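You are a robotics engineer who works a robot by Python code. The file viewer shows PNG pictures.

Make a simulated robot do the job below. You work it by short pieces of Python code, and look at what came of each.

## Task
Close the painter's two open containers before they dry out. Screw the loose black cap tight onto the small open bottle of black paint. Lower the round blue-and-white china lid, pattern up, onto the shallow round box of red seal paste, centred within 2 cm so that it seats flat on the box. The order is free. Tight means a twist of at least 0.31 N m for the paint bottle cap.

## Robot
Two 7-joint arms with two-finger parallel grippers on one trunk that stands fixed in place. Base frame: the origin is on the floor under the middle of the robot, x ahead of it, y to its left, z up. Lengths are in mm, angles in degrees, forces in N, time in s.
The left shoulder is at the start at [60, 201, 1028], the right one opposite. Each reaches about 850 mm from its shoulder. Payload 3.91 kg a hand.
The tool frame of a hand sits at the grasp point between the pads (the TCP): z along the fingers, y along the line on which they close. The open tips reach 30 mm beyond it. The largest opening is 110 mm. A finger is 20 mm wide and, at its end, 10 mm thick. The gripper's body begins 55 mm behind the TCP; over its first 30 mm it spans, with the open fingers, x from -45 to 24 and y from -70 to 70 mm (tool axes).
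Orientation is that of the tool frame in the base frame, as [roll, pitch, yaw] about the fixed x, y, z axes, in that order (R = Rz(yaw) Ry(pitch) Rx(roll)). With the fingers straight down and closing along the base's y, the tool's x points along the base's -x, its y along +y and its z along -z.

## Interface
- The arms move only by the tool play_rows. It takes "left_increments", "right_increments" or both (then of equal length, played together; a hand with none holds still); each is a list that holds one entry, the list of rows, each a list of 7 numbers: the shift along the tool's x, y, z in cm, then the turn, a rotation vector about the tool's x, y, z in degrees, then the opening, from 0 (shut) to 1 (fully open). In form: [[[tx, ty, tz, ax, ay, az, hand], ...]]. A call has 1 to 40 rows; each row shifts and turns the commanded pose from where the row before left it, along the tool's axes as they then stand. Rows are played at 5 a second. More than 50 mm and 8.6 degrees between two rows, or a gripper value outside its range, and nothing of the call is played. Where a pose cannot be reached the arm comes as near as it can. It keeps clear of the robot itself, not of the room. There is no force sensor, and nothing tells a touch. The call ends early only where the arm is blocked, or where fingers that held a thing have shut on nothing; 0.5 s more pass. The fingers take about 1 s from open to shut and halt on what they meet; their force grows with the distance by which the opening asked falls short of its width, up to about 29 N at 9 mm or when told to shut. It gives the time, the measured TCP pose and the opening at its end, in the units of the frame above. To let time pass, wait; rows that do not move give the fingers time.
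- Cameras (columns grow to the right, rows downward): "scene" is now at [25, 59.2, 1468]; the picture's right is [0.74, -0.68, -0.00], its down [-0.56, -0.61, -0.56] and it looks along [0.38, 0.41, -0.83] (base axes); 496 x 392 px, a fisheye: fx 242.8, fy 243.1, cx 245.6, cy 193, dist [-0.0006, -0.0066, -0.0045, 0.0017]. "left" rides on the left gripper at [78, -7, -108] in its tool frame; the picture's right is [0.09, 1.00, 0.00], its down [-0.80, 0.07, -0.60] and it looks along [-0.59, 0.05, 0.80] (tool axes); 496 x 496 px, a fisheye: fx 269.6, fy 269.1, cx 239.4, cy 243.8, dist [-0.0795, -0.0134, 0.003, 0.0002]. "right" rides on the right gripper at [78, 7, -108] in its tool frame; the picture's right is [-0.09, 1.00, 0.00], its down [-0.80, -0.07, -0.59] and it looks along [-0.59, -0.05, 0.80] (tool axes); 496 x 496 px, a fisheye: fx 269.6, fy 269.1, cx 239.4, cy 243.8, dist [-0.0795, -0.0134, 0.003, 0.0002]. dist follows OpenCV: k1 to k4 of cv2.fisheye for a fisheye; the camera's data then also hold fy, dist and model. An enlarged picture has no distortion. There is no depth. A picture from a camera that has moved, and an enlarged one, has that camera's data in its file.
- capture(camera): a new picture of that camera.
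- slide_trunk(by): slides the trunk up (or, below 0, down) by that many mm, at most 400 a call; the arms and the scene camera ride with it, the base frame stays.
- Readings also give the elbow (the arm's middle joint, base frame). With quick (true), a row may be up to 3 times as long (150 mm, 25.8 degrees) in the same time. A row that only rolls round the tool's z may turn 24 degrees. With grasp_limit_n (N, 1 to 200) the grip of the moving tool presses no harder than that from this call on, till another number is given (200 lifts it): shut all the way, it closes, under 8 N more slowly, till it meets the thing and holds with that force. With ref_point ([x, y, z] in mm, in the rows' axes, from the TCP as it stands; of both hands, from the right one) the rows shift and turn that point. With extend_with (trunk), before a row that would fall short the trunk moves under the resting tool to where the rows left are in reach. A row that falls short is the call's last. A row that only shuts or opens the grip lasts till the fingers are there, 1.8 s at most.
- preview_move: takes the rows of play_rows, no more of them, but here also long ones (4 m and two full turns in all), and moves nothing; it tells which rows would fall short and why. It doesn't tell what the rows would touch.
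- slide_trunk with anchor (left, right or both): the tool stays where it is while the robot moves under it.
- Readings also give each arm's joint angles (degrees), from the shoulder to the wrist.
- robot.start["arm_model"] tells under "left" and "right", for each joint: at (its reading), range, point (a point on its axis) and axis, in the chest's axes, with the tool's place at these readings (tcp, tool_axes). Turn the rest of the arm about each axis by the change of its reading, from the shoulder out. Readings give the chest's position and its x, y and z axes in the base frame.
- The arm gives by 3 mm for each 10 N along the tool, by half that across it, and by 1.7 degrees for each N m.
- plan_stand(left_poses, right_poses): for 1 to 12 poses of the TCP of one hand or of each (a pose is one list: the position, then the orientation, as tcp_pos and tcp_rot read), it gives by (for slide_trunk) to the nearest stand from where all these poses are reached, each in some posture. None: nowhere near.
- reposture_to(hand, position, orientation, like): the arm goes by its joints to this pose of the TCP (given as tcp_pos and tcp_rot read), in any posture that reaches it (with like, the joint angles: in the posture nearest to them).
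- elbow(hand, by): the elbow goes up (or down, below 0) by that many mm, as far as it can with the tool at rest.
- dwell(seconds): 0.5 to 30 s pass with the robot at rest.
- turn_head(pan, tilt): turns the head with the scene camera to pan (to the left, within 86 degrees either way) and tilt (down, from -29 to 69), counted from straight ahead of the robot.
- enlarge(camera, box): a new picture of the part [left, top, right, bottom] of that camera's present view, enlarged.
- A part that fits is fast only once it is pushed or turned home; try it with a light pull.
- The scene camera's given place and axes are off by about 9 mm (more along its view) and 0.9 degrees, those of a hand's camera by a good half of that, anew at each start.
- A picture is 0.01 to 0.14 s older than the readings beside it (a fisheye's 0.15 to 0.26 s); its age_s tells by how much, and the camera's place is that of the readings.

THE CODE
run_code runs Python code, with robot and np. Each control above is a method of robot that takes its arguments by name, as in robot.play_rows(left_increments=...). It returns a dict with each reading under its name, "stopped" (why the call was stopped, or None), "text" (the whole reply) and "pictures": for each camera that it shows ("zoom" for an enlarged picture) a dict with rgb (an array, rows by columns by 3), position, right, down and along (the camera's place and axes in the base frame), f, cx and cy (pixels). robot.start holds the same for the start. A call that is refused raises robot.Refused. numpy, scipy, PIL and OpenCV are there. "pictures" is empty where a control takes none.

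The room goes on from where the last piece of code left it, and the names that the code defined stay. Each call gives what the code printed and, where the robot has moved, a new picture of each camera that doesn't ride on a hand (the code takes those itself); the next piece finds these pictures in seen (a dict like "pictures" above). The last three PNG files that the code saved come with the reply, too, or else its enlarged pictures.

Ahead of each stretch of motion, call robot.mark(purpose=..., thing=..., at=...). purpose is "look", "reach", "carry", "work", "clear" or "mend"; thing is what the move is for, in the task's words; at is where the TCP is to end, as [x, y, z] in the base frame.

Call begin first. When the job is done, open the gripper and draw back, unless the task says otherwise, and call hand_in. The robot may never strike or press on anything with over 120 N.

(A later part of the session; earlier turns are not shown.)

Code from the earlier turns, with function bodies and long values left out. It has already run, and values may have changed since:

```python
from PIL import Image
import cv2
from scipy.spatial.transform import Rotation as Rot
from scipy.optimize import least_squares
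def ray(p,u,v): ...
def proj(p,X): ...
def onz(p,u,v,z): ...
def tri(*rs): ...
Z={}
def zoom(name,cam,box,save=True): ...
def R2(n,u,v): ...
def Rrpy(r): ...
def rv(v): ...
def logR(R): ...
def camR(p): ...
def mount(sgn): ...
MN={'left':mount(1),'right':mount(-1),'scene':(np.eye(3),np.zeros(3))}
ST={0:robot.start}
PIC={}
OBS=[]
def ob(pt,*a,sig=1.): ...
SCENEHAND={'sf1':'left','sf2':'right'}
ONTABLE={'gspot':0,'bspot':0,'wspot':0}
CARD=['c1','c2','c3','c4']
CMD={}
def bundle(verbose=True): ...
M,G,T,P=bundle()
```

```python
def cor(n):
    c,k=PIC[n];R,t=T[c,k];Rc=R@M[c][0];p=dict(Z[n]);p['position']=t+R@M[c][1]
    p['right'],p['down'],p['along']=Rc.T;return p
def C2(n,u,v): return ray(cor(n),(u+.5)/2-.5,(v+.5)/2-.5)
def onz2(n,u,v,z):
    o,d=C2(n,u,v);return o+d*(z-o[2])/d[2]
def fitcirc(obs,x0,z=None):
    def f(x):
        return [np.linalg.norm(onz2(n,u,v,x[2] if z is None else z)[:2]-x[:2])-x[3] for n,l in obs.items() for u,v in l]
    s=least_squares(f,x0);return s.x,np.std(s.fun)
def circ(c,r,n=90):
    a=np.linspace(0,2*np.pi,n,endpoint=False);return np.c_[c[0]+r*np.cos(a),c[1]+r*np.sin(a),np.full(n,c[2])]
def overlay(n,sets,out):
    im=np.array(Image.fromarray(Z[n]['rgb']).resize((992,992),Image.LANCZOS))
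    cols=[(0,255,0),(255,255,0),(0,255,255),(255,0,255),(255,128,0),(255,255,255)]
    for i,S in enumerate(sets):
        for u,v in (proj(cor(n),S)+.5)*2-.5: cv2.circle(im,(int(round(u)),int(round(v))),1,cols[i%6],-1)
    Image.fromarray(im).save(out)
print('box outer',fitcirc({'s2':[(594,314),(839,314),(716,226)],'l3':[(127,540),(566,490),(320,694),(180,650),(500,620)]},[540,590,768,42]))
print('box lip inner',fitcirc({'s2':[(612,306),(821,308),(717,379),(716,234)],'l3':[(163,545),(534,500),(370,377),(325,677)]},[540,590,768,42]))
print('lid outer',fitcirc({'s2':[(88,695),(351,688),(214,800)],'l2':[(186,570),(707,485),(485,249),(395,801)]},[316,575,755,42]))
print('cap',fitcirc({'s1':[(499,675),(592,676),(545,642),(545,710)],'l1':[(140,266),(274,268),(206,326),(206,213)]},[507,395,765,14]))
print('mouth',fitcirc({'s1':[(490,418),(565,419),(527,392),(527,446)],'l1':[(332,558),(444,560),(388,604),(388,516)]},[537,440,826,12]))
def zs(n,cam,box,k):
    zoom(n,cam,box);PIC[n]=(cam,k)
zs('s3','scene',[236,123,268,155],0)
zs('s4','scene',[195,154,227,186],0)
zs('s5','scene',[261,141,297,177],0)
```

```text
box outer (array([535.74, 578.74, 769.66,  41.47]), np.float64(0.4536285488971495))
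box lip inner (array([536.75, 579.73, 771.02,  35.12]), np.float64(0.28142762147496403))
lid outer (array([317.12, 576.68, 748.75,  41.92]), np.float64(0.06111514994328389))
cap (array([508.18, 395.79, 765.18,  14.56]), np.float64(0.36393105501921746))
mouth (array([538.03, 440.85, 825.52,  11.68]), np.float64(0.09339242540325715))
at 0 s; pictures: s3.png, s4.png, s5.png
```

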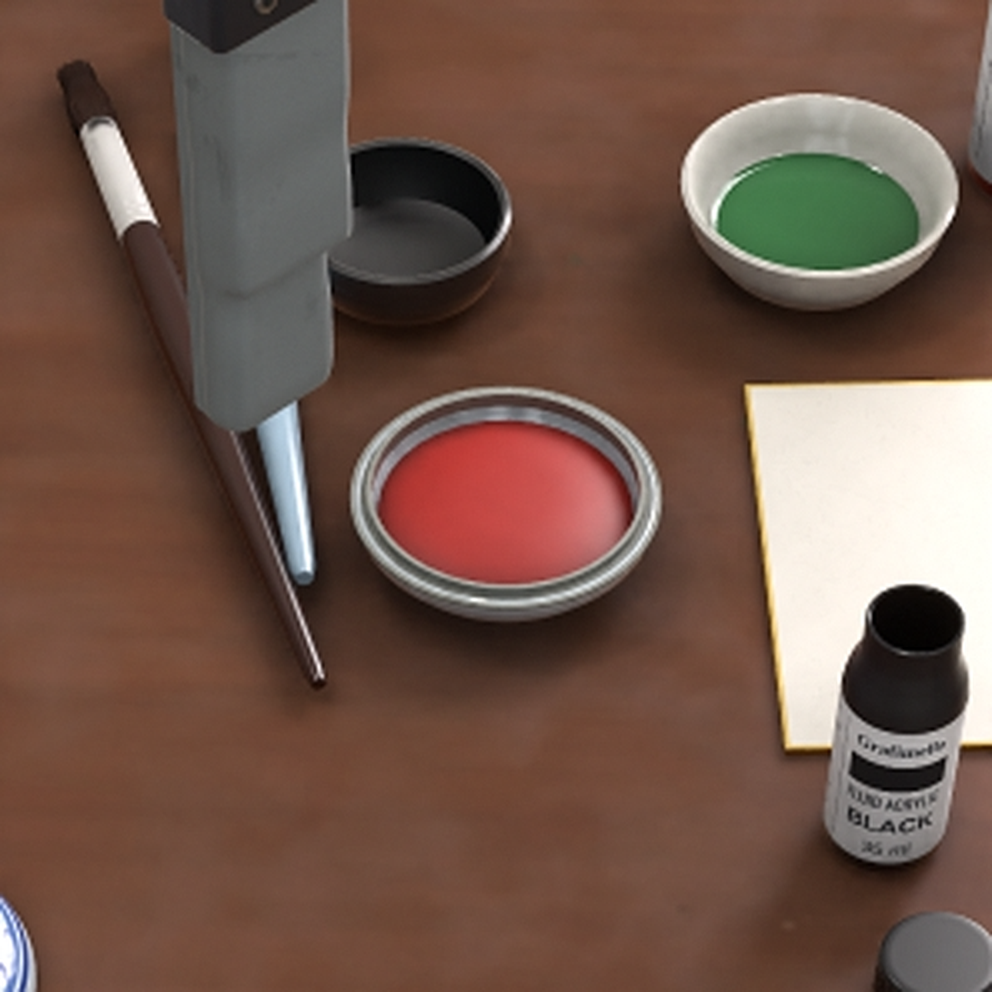

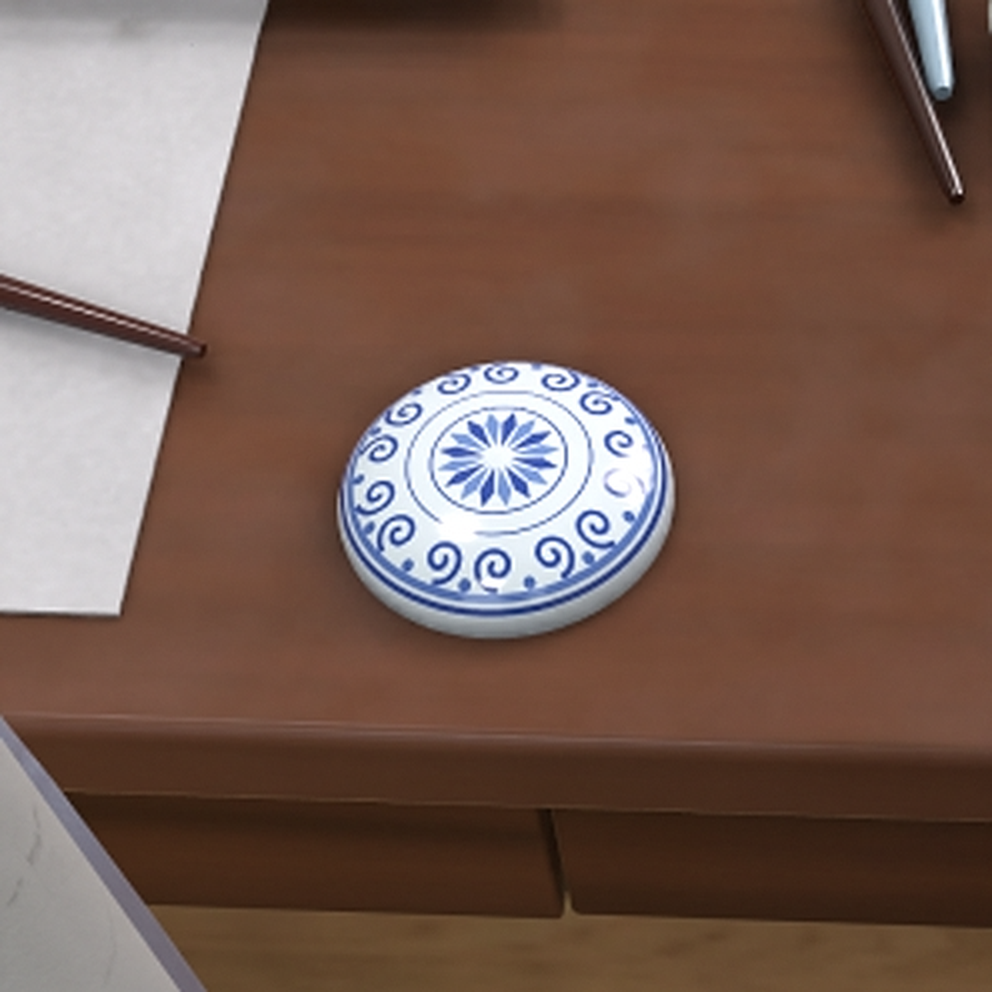

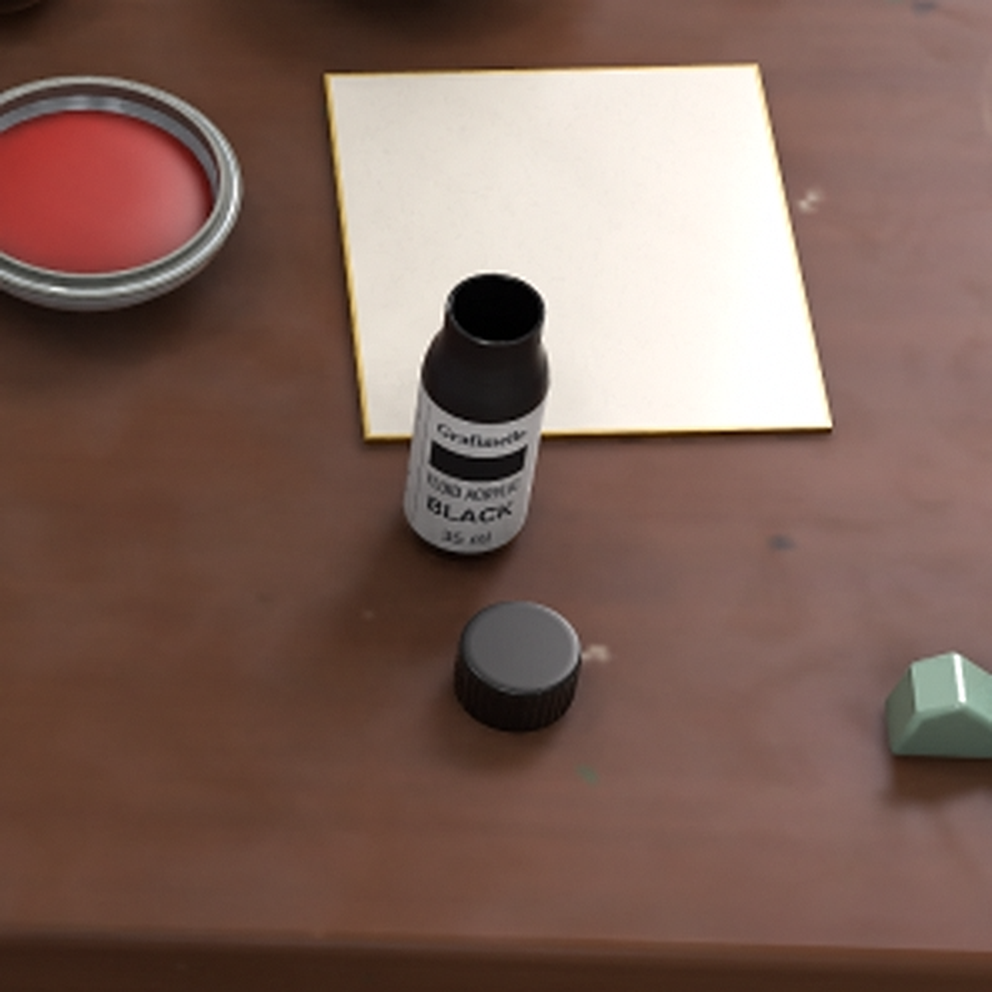

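```python
from scipy.interpolate import PchipInterpolator
def down(yaw): return Rrpy([180,0,yaw])
def side(head,tilt):
    return rv([0,0,head])@rv([0,-(90-tilt),0])@down(0)
def rpy(R): return Rot.from_matrix(R).as_euler('xyz',degrees=True)
for h in ['left','right']: print(h,T[h,0][1],rpy(T[h,0][0]))
CUR={h:[T[h,0][1].copy(),T[h,0][0].copy(),1.] for h in ['left','right']}
def rows_of(h,poses,start=None):
    p,R,_=start or CUR[h];out=[]
    for q,Q,g in poses:
        out.append([float(v) for v in np.r_[R.T@(q-p)/10,logR(R.T@Q),np.clip(g,0,1)]]);p,R=q,Q
    return out
def ease(s): s=np.clip(s,0,1);return s*s*(3-2*s)
def line(a,b,n,e=ease):
    w=logR(a[1].T@b[1])
    return [[a[0]+(np.array(b[0])-a[0])*s,a[1]@rv(w*s),a[2]+(b[2]-a[2])*s] for s in e(np.arange(1,n+1)/n)]
def bez(pts,s):
    pts=[np.array(p,float) for p in pts]
    while len(pts)>1: pts=[a+(b-a)*s for a,b in zip(pts,pts[1:])]
    return pts[0]
def curve(a,ctrl,b,n):
    L=line(a,b,n)
    for l,s in zip(L,ease(np.arange(1,n+1)/n)): l[0]=bez([a[0]]+ctrl+[b[0]],s)
    return L
K=0
def play(left=None,right=None,**kw):
    global K,LAST
    a={}
    if left: a['left_increments']=[rows_of('left',left)]
    if right: a['right_increments']=[rows_of('right',right)]
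    r=robot.play_rows(**a,**kw)
    if left: CUR['left']=list(left[-1])
    if right: CUR['right']=list(right[-1])
    K+=1;ST[K]=r;CMD[K]={h:list(CUR[h]) for h in CUR};LAST=r
    print('station',K,'stopped',r['stopped']);print(r['text'])
    for h in CUR: print(h,'err',np.array(r[h+'_tcp_pos'])-CUR[h][0],logR(Rrpy(r[h+'_tcp_rot'])@CUR[h][1].T))
    return r
def prev(left=None,right=None):
    a={}
    if left: a['left_increments']=[rows_of('left',left)]
    if right: a['right_increments']=[rows_of('right',right)]
    r=robot.preview_move(**a);print(r['text']);return r
A=np.array
r=prev(left=[[A([317,576,850.]),down(180),1],[A([317,576,782.]),down(180),1],[A([317,576,850.]),down(180),1],[A([536,579,850.]),down(180),1],[A([536,579,800.]),down(180),1],[A([536,579,900.]),down(180),1],[A([508,396,900.]),down(260),.5],[A([508,396,783.]),down(260),.5],[A([508,396,890.]),down(300),.3],[A([538,441,890.]),down(350),.3]])
print(r.keys())
Rs=side(53,12);pb=A([538,441,785.])-18*Rs[:,2]
print(Rs,pb,rpy(Rs))
pre=[pb-120*Rs[:,2],Rs,.6]
r=prev(right=line(CUR['right'],pre,25)+[[pb,Rs,.6]])
print(robot.plan_stand(right_poses=[list(map(float,np.r_[pb,rpy(Rs)]))])['text'])
```

```text
left [ 299.89  451.16 1107.01] [-179.96   -0.1  -179.93]
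right [ 445.57   14.49 1051.81] [-179.95   -0.15 -179.94]
every row is in reach
dict_keys(['stopped', 'text', 'every row is in reach', 'pictures'])
[[ 0.13  0.8   0.59]
 [ 0.17 -0.6   0.78]
 [ 0.98  0.   -0.21]] [527.4  426.94 788.74] [180. -78.  53.]
every row is in reach
by: -200.0
at 0 s; pictures: scene
```

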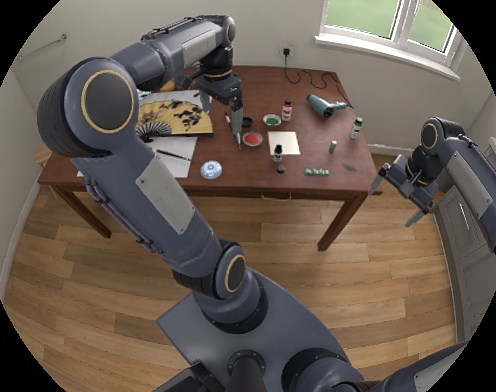

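```python
robot.mark(purpose='reach',thing='round blue-and-white china lid',at=[317,576,782])
r=play(left=curve(CUR['left'],[A([317,576,980.])],[A([317,576,840.]),down(180),1.],12))
zs('l10','left',[90,10,410,290],K)
zs('l11','left',[170,70,320,220],K)
zs('s10','scene',[165,115,255,205],K)
```

```text
station 1 stopped None
time_s: 3.6
left_tcp_pos: [317.0, 575.8, 842.9]
left_tcp_rot: [-179.8, -0.2, 180.0]
left_grip_width: 109.7
left_joint angles: [42.9, 28.1, -14.2, 91.8, -6.9, 44.6, -50.3]
left_elbow: [179.3, 404.1, 1269.6]
right_tcp_pos: [445.4, 14.8, 1051.4]
right_tcp_rot: [-179.8, -0.2, 180.0]
right_grip_width: 109.9
right_joint angles: [-30.1, 35.2, 9.3, 80.6, -21.4, 78.4, 45.2]
right_elbow: [226.8, -204.4, 1320.3]
left joints allow a turn about the tool's z of: [150.0, -270.0]
trunk travel left (down, up): [-472.0, 118.0]
chest position: [0.6, 1.4, 1028.8]
chest axes: [[1.0, 0.0, -0.0017], [0.0, 1.0, -0.0013], [0.0017, 0.0013, 1.0]]
head pan, tilt: [47.4, 55.8]
left err [ 0.  -0.2  2.9] [-0.2  0.2  0. ]
right err [-0.17  0.31 -0.41] [-0.15  0.05 -0.06]
at 4 s; pictures: scene, l10.png, l11.png, s10.png
```

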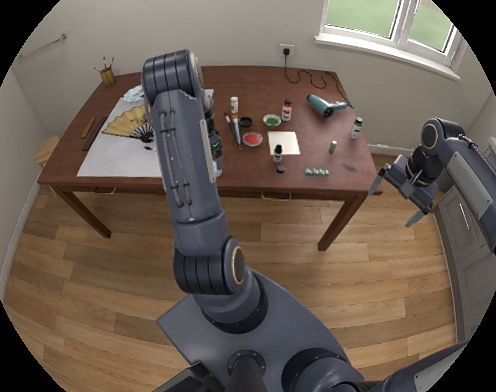

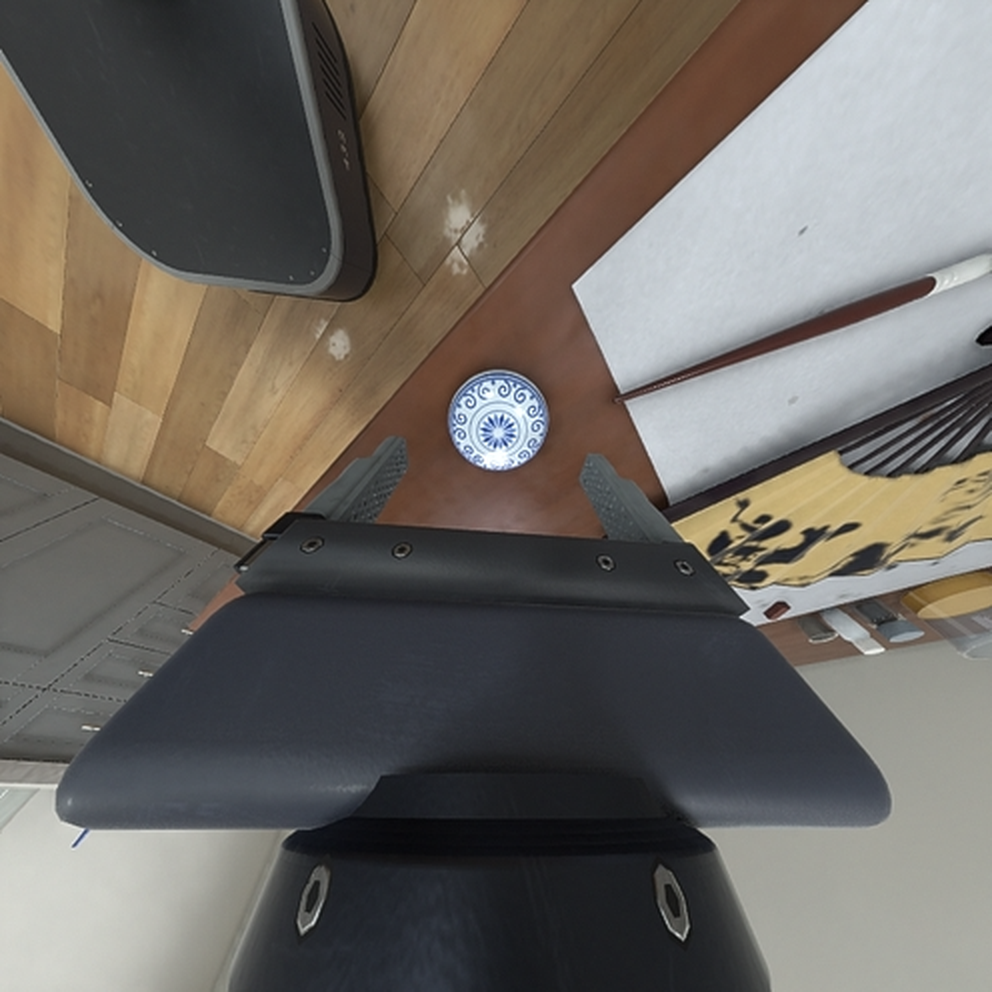

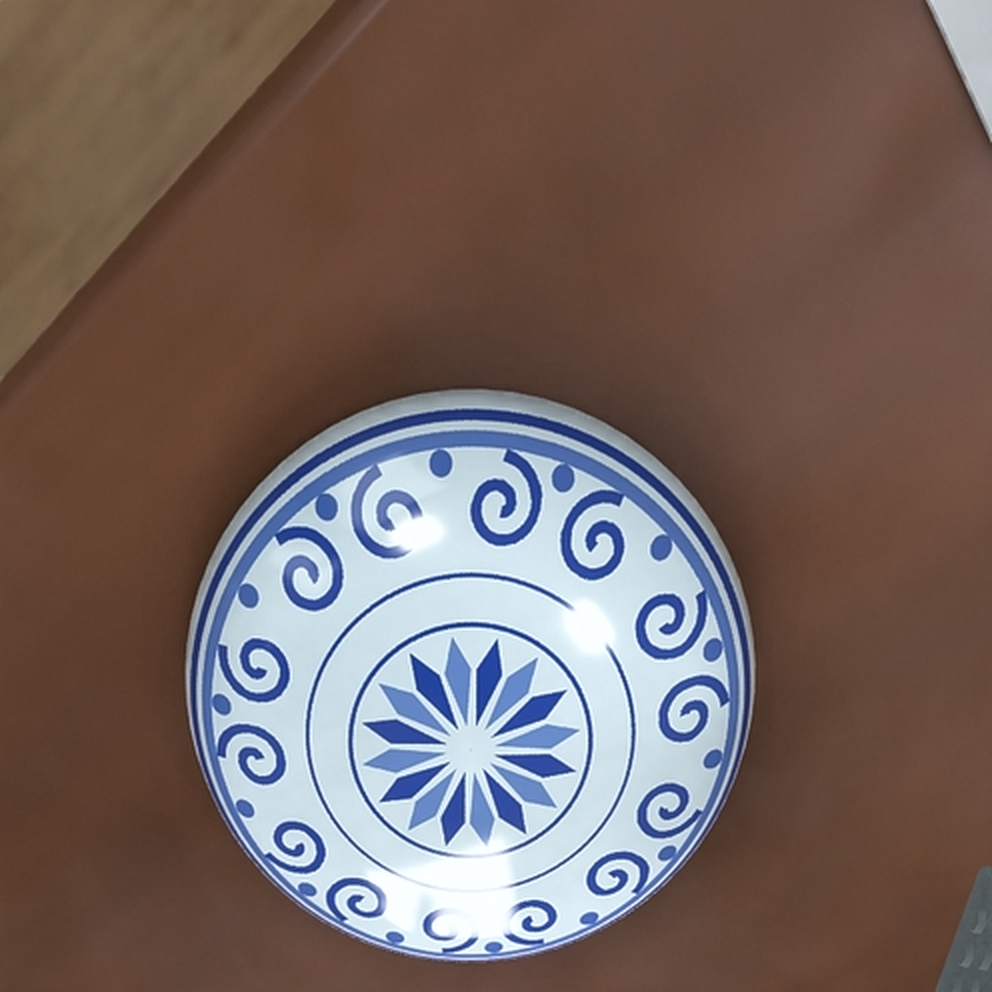

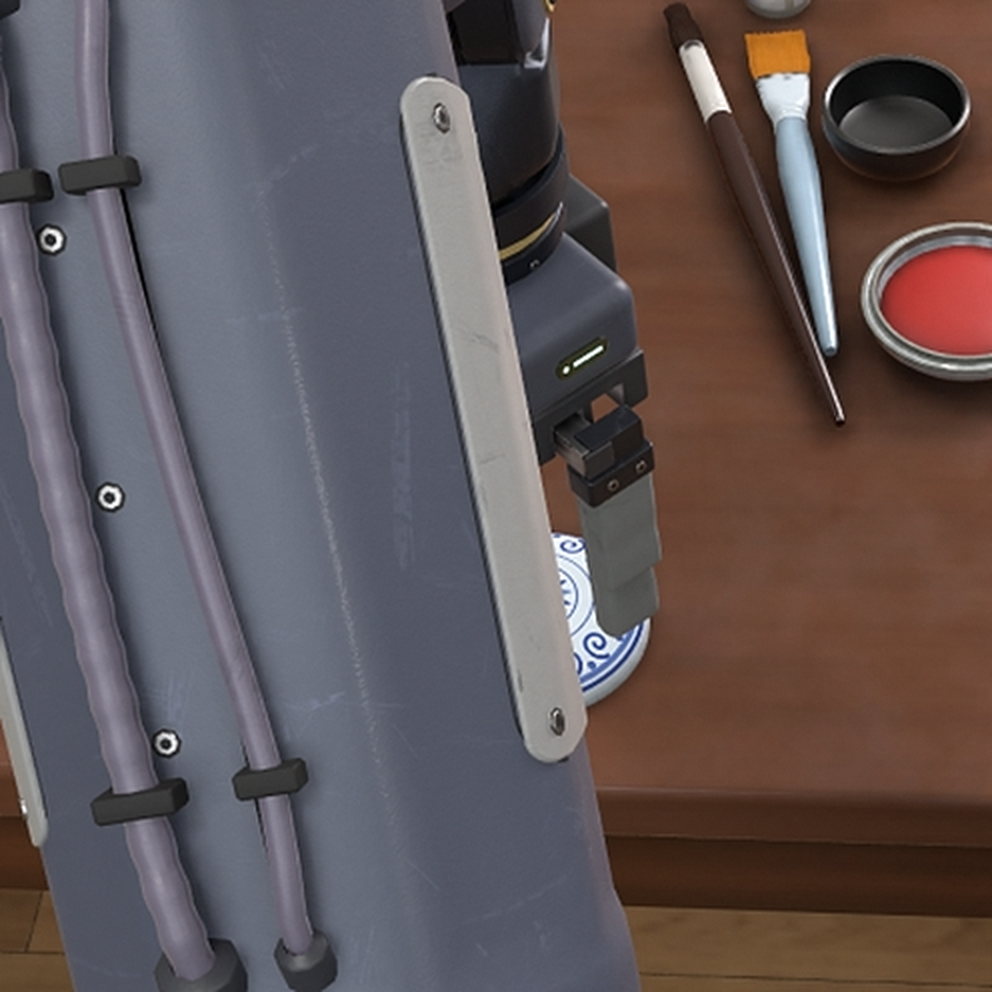

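```python
d2=[(472,309),(571,322),(645,381),(679,475),(669,580),(617,676),(537,744),(443,776),(352,767),(280,714),(241,630),(243,526),(288,425),(370,346)]
d11=[(441,463),(565,477),(661,546),(713,648),(713,759),(667,853),(590,918),(493,947),(395,937),(307,889),(245,808),(221,703),(247,596),(326,506)]
d4={0:(408,565),1:(369,527),13:(464,584),12:(530,583),11:(587,558),10:(629,516)}
for i in [0,1,3,5,7,9,10,11,12,13]:
    ob('dot%d'%i,'l2',*d2[i],'l11',*d11[i])
    if i in d4: ob('dot%d'%i,'s4',*d4[i])
ob('lidtop','l11',471,749)
ob('paper','s4',121,615,'l10',571,287,'lfull',673,183);ONTABLE['paper']=.4
ob('brush3','s4',204,350,'l10',616,399,sig=2)
ob('brush1','s10',841,421);ob('brush2','s10',831,352)
M,G,T,P=bundle()
for k in (0,1): print(T['left',k][1],rpy(T['left',k][0]))
p=Z['l11'];R=camR(p)@MN['left'][0].T;print(p['position']-R@MN['left'][1],rpy(R))
print(fitcirc({'l11':[(185,668),(756,680),(470,389),(270,475),(670,473)],'s4':[(336,510),(678,495),(496,640)]},[317,576,750,42]))
overlay('l11',[circ([*P['lidtop'][:2],G[6]],41.5),circ([*P['lidtop'][:2],G[6]+7],41.5)],'o.png')
```

```text
res ('T_a+', 'sf1') 1.33 mm
cost 28.45666899334576
mounts [[ 1.42 -0.66  1.81 -0.7  -0.37  0.05]
 [-0.61  2.95 10.79 -0.33  0.08 -0.33]
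 [ 4.38 -5.45  4.95  0.13  0.01 -0.09]]
g [  9.65  29.84  23.81  45.87  25.16 -64.46 750.7  751.93   0.96] [0.1  0.5  0.49 0.24 0.17 0.82 1.39 1.61 0.31]
brush1 [462.45 572.13 757.89] [1.13 0.96 1.8 ]
brush2 [483.38 601.29 759.39] [1.25 1.1  1.94]
brush3 [287.53 662.71 757.24] [2.87 6.28 7.81]
bspot [591.42 381.87 750.7 ] [1.3  0.84 1.4 ]
c1 [538.49 477.   751.92] [1.19 0.86 1.61]
c2 [629.78 397.95 751.93] [1.46 0.9  1.61]
c3 [627.55 579.13 751.94] [1.43 1.18 1.62]
c4 [718.92 500.61 751.93] [1.79 1.34 1.62]
captop [507.6  396.38 766.18] [1.15 0.72 1.56]
dot0 [282.23 569.06 762.22] [0.73 0.62 1.39]
dot1 [282.45 584.8  761.99] [0.74 0.67 1.48]
dot10 [330.87 544.37 762.61] [0.77 0.59 1.28]
dot11 [315.38 541.13 762.76] [0.75 0.59 1.28]
dot12 [300.58 544.78 762.49] [0.74 0.59 1.3 ]
dot13 [288.49 554.82 762.83] [0.73 0.6  1.33]
dot3 [301.88 608.13 761.45] [0.92 0.93 2.61]
dot5 [332.06 607.32 762.7 ] [0.95 0.8  2.  ]
dot7 [350.36 583.12 763.03] [0.91 0.67 1.65]
dot9 [343.22 553.75 762.63] [0.85 0.61 1.53]
fan [428.22 704.38 763.19] [3.89 5.5  7.57]
gspot [501.28 365.02 750.7 ] [1.09 0.72 1.4 ]
lidtop [316.38 576.15 768.92] [0.78 0.64 1.43]
mouth [537.38 441.52 826.44] [1.17 0.75 1.5 ]
paper [225.8  612.05 751.1 ] [0.79 0.97 1.4 ]
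wspot [497.95 436.27 750.71] [1.06 0.75 1.4 ]
[ 299.91  451.39 1107.54] [ 179.98   -0.1  -179.91]
[317.08 575.13 842.87] [-179.88   -0.17 -179.98]
[317.13 575.19 843.71] [-179.98   -0.14 -179.92]
(array([316.9 , 576.34, 750.43,  42.09]), np.float64(0.3753262899380528))
at 4 s; pictures: o.png
```

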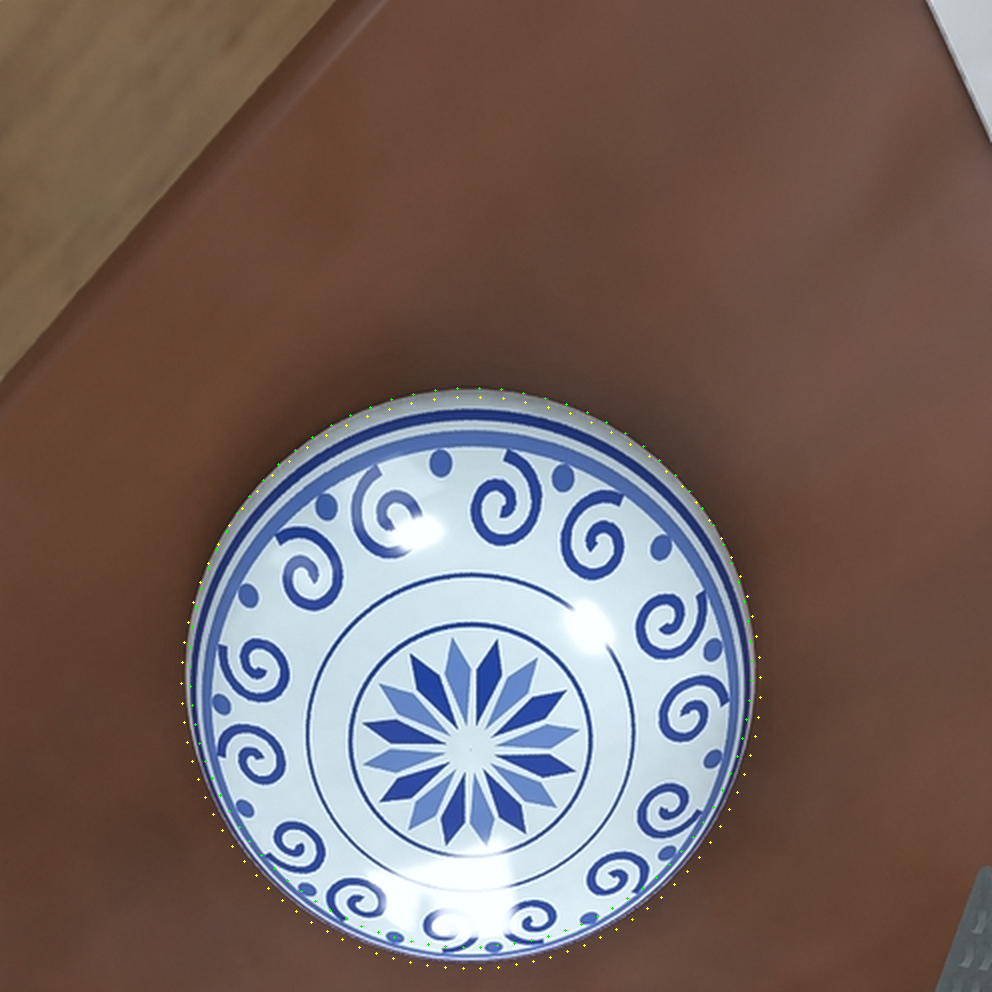

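```python
robot.mark(purpose='reach',thing='round blue-and-white china lid',at=[316.4,576.2,782])
r=play(left=line(CUR['left'],[A([316.4,576.6,779.6]),down(180),.86],6))
zs('l20','left',[150,90,340,280],K)
zs('s20','scene',[190,140,240,190],K)
p=Z['l20'];R=camR(p)@MN['left'][0].T;print(p['position']-R@MN['left'][1],rpy(R))
zs('r20','right',[440,120,495,200],K)
```

```text
station 2 stopped None
time_s: 5.2
left_tcp_pos: [316.9, 575.2, 781.6]
left_tcp_rot: [-179.8, -0.2, -179.9]
left_grip_width: 95.9
left_joint angles: [45.6, 35.7, -13.4, 91.5, -5.8, 37.0, -51.2]
left_elbow: [198.2, 429.8, 1236.3]
right_tcp_pos: [445.4, 14.8, 1051.4]
right_tcp_rot: [-179.8, -0.2, 180.0]
right_grip_width: 109.9
right_joint angles: [-30.1, 35.2, 9.3, 80.7, -21.4, 78.4, 45.2]
right_elbow: [230.2, -204.9, 1320.7]
left joints allow a turn about the tool's z of: [150.0, -270.0]
trunk travel left (down, up): [-472.0, 118.0]
chest position: [0.7, 1.5, 1028.8]
chest axes: [[1.0, 0.0, -0.0018], [0.0, 1.0, -0.0014], [0.0018, 0.0014, 1.0]]
head pan, tilt: [47.4, 55.8]
left err [ 0.5 -1.4  2. ] [-0.2  0.2  0.1]
right err [-0.17  0.31 -0.41] [-0.15  0.05 -0.06]
[318.36 574.23 782.43] [-179.83   -0.18 -179.99]
at 5 s; pictures: scene, l20.png, s20.png, r20.png
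```

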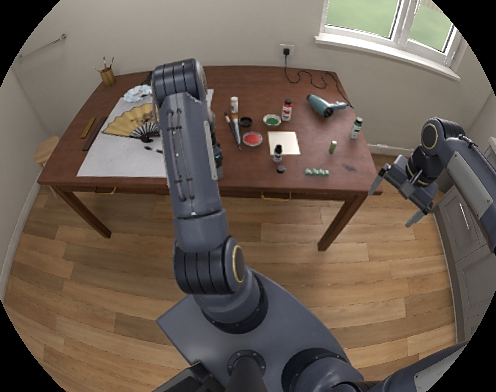

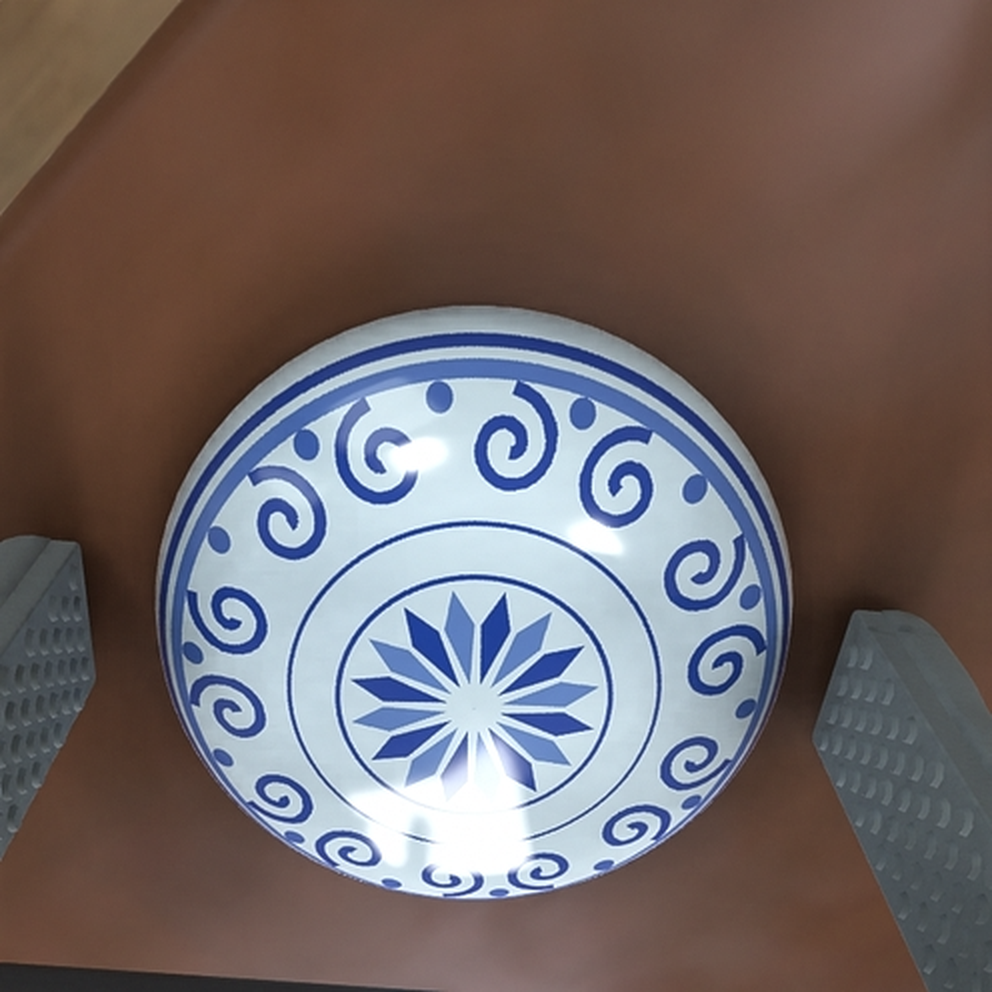

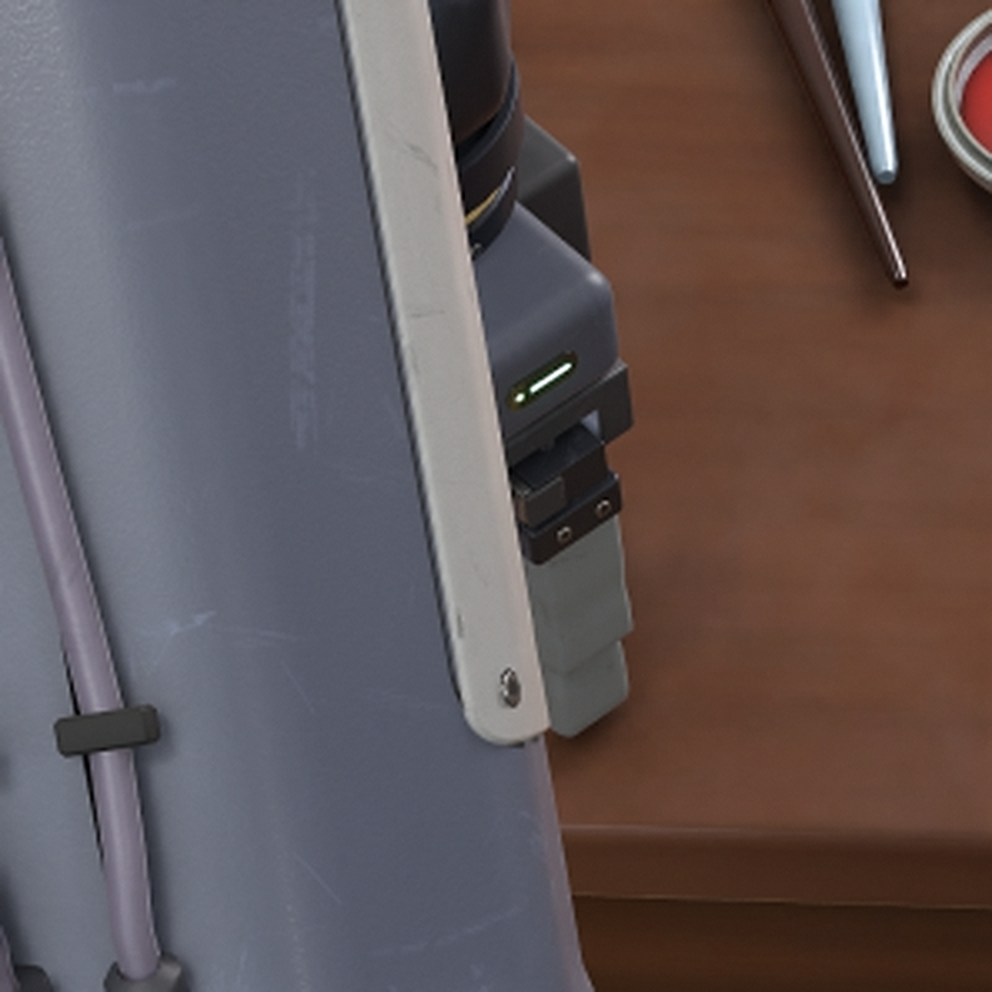

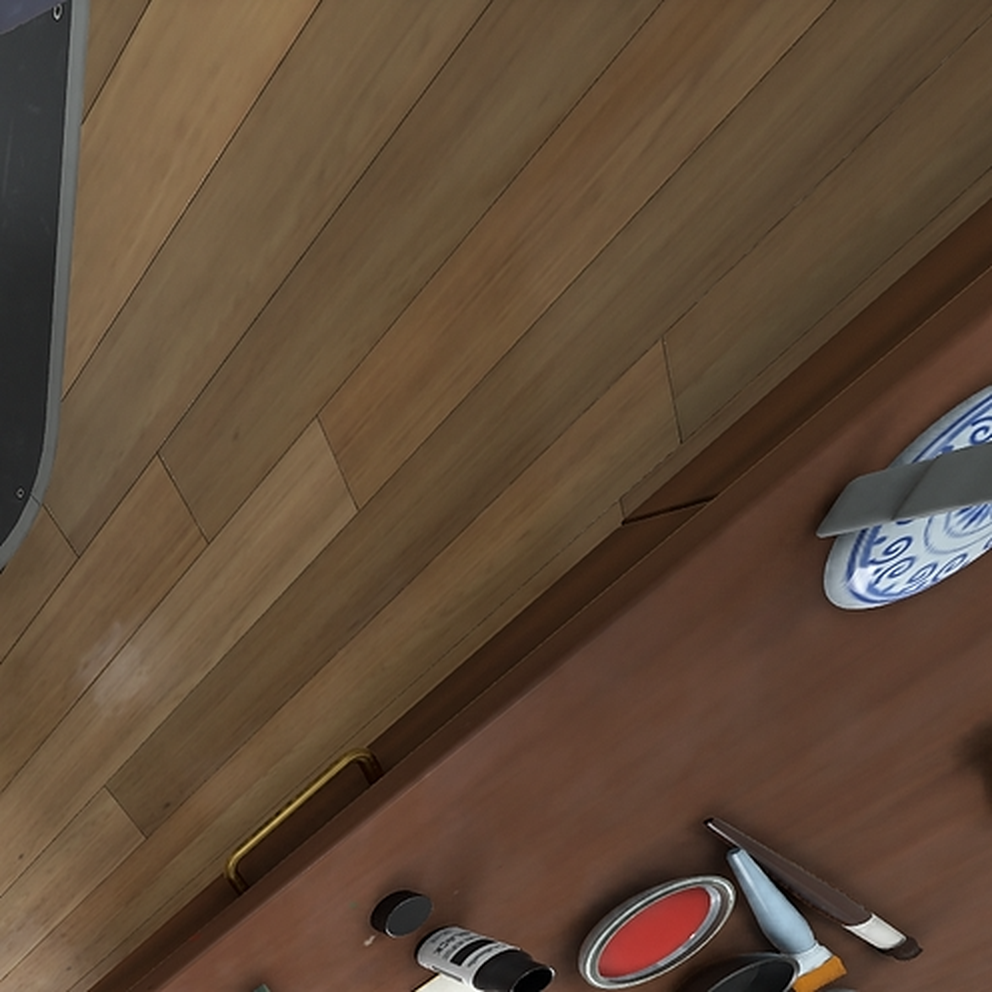

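```python
d20=[(439,397),(582,412),(694,489),(750,596),(746,708),(691,803),(604,865),(499,893),(392,884),(294,837),(223,758),(192,652),(219,540),(307,444)]
for i in [0,1,3,5,7,9,10,11,12,13]: ob('dot%d'%i,'l20',*d20[i])
ob('lidtop','l20',475,707)
ob('T_a-','l20',80,543);ob('T_b-','l20',96,680);ob('T_a+','l20',855,610);ob('T_b+','l20',811,740)
ob('brush1','r20',708,823);ob('brush2','r20',733,853);ob('captop','r20',407,915)
M,G,T,P=bundle()
for k in (0,1,2): print(T['left',k][1],rpy(T['left',k][0]))
```

```text
res ('T_a+', 'sf1') 1.39 mm
cost 40.069804612156695
mounts [[ 0.66 -0.22  1.85 -0.68 -0.27  0.02]
 [-0.54  2.75 10.65 -0.42  0.05 -0.35]
 [ 4.36 -5.63  4.82  0.06  0.01 -0.11]]
g [  9.71  29.83  23.99  45.87  25.16 -64.52 750.24 751.6    0.99] [0.09 0.5  0.47 0.23 0.16 0.8  1.31 1.53 0.28]
brush1 [463.38 571.87 757.14] [1.01 0.83 1.67]
brush2 [484.21 600.94 758.87] [1.12 0.96 1.78]
brush3 [288.36 662.74 756.02] [2.89 6.31 7.85]
bspot [592.37 381.33 750.25] [1.18 0.74 1.32]
c1 [539.26 476.52 751.59] [1.1  0.75 1.53]
c2 [630.71 397.4  751.61] [1.36 0.8  1.53]
c3 [628.48 578.68 751.61] [1.32 1.04 1.54]
c4 [719.98 500.13 751.61] [1.67 1.22 1.54]
captop [508.5  395.89 765.46] [1.03 0.63 1.45]
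dot0 [282.92 568.86 761.31] [0.63 0.46 1.26]
dot1 [283.09 584.48 761.24] [0.64 0.51 1.36]
dot10 [331.65 544.21 761.56] [0.66 0.44 1.13]
dot11 [316.14 540.97 761.72] [0.64 0.43 1.13]
dot12 [301.36 544.68 761.35] [0.63 0.44 1.16]
dot13 [289.23 554.74 761.65] [0.63 0.44 1.19]
dot3 [302.53 607.81 760.92] [0.77 0.65 1.78]
dot5 [332.91 607.19 761.47] [0.78 0.57 1.42]
dot7 [351.33 583.05 761.54] [0.77 0.49 1.28]
dot9 [344.08 553.59 761.4 ] [0.72 0.45 1.24]
fan [429.26 704.41 762.08] [3.88 5.47 7.55]
gspot [502.06 364.5  750.24] [1.   0.62 1.32]
lidtop [317.16 576.08 767.66] [0.68 0.47 1.24]
mouth [538.07 441.09 826.13] [1.1  0.66 1.45]
paper [226.37 611.51 750.63] [0.7  0.86 1.32]
wspot [498.75 435.81 750.25] [0.96 0.64 1.32]
[ 300.04  451.34 1107.04] [ 180.     -0.1  -179.94]
[317.61 575.03 842.12] [-179.87   -0.15 -179.96]
[316.75 575.09 783.02] [-179.82   -0.19 -179.95]
at 5 s; pictures: none, as the robot has not moved
```

```python
robot.mark(purpose='reach',thing='round blue-and-white china lid',at=[317,576,781.4])
q=A([316.7,577.5,778.0])
r=play(left=[[q,down(180),.86],[q,down(180),0.]],grasp_limit_n=12)
zs('l30','left',[150,90,340,280],K)
```

```text
station 3 stopped None
time_s: 6.8
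left_tcp_pos: [317.6, 575.3, 781.2]
left_tcp_rot: [180.0, -0.1, -179.8]
left_grip_width: 80.9
left_joint angles: [45.5, 36.0, -13.5, 91.4, -5.8, 36.8, -51.0]
left_elbow: [198.6, 429.4, 1233.6]
right_tcp_pos: [445.5, 14.9, 1051.4]
right_tcp_rot: [-179.8, -0.2, 180.0]
right_grip_width: 109.9
right_joint angles: [-30.1, 35.2, 9.3, 80.6, -21.4, 78.4, 45.2]
right_elbow: [230.2, -204.9, 1320.7]
left joints allow a turn about the tool's z of: [150.0, -270.0]
trunk travel left (down, up): [-472.0, 118.0]
chest position: [0.7, 1.5, 1028.8]
chest axes: [[1.0, 0.0, -0.0017], [0.0, 1.0, -0.0014], [0.0017, 0.0014, 1.0]]
head pan, tilt: [47.4, 55.8]
left err [ 0.9 -2.2  3.2] [-0.   0.1  0.2]
right err [-0.07  0.41 -0.41] [-0.15  0.05 -0.06]
at 7 s; pictures: scene, l30.png
```

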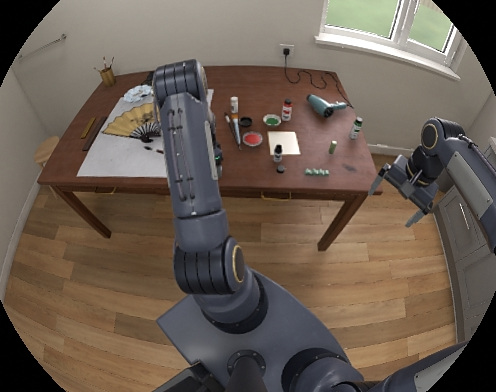

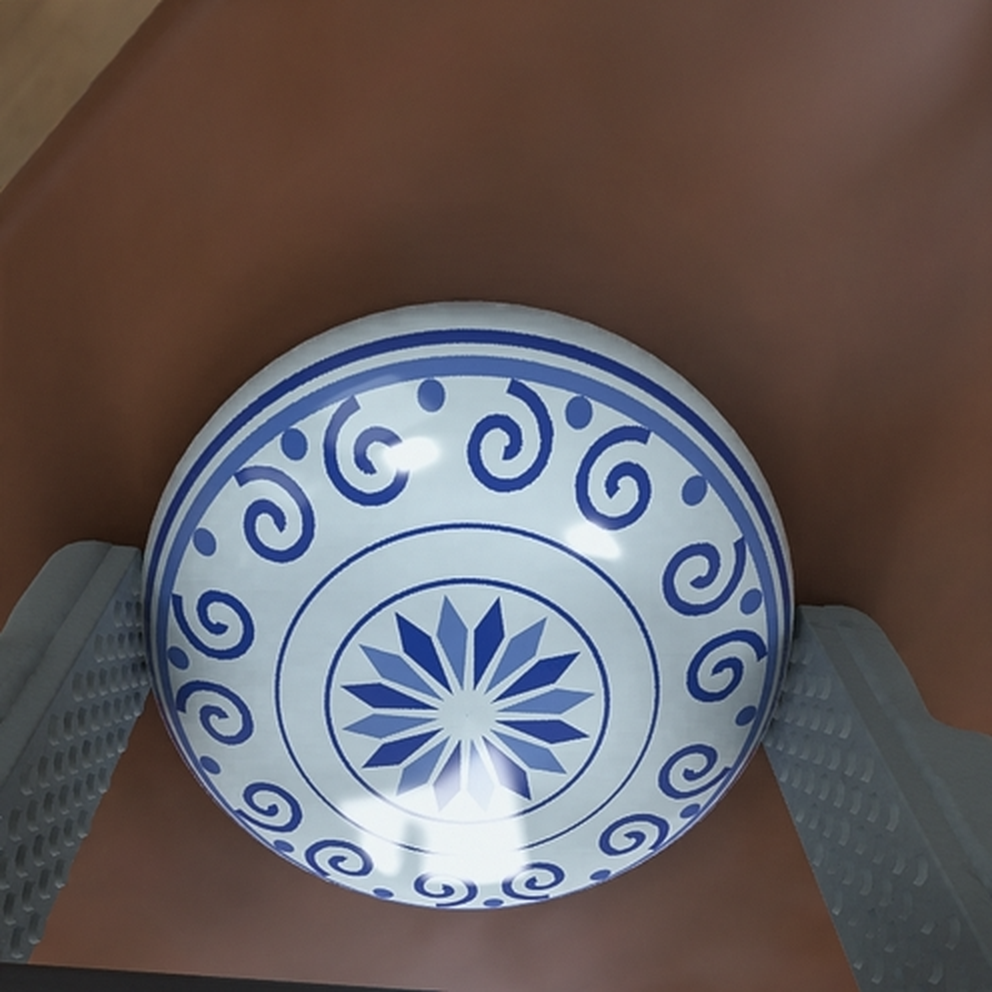

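```python
robot.mark(purpose='carry',thing='round blue-and-white china lid',at=[536.5,579.5,798])
r=play(left=line(CUR['left'],[A([317.5,577.5,797.]),down(180),0.],3))
zs('l40','left',[150,90,340,280],K)
zs('r40','right',[450,160,495,215],K)
zs('s40','scene',[232,118,272,158],K)
```

```text
station 4 stopped None
time_s: 7.9
left_tcp_pos: [318.6, 576.8, 799.9]
left_tcp_rot: [179.9, -0.2, -179.9]
left_grip_width: 81.4
left_joint angles: [44.7, 33.4, -13.7, 91.4, -6.2, 39.4, -50.8]
left_elbow: [188.4, 421.9, 1250.1]
right_tcp_pos: [445.4, 14.8, 1051.4]
right_tcp_rot: [-179.8, -0.2, 180.0]
right_grip_width: 109.9
right_joint angles: [-30.1, 35.2, 9.3, 80.6, -21.4, 78.4, 45.2]
right_elbow: [230.2, -204.9, 1320.7]
left joints allow a turn about the tool's z of: [150.0, -270.0]
trunk travel left (down, up): [-472.0, 118.0]
chest position: [0.7, 1.4, 1028.8]
chest axes: [[1.0, 0.0, -0.0017], [0.0, 1.0, -0.0014], [0.0017, 0.0014, 1.0]]
head pan, tilt: [47.4, 55.8]
left err [ 1.1 -0.7  2.9] [0.1 0.2 0.1]
right err [-0.17  0.31 -0.41] [-0.15  0.05 -0.06]
at 9 s; pictures: scene, l40.png, r40.png, s40.png
```

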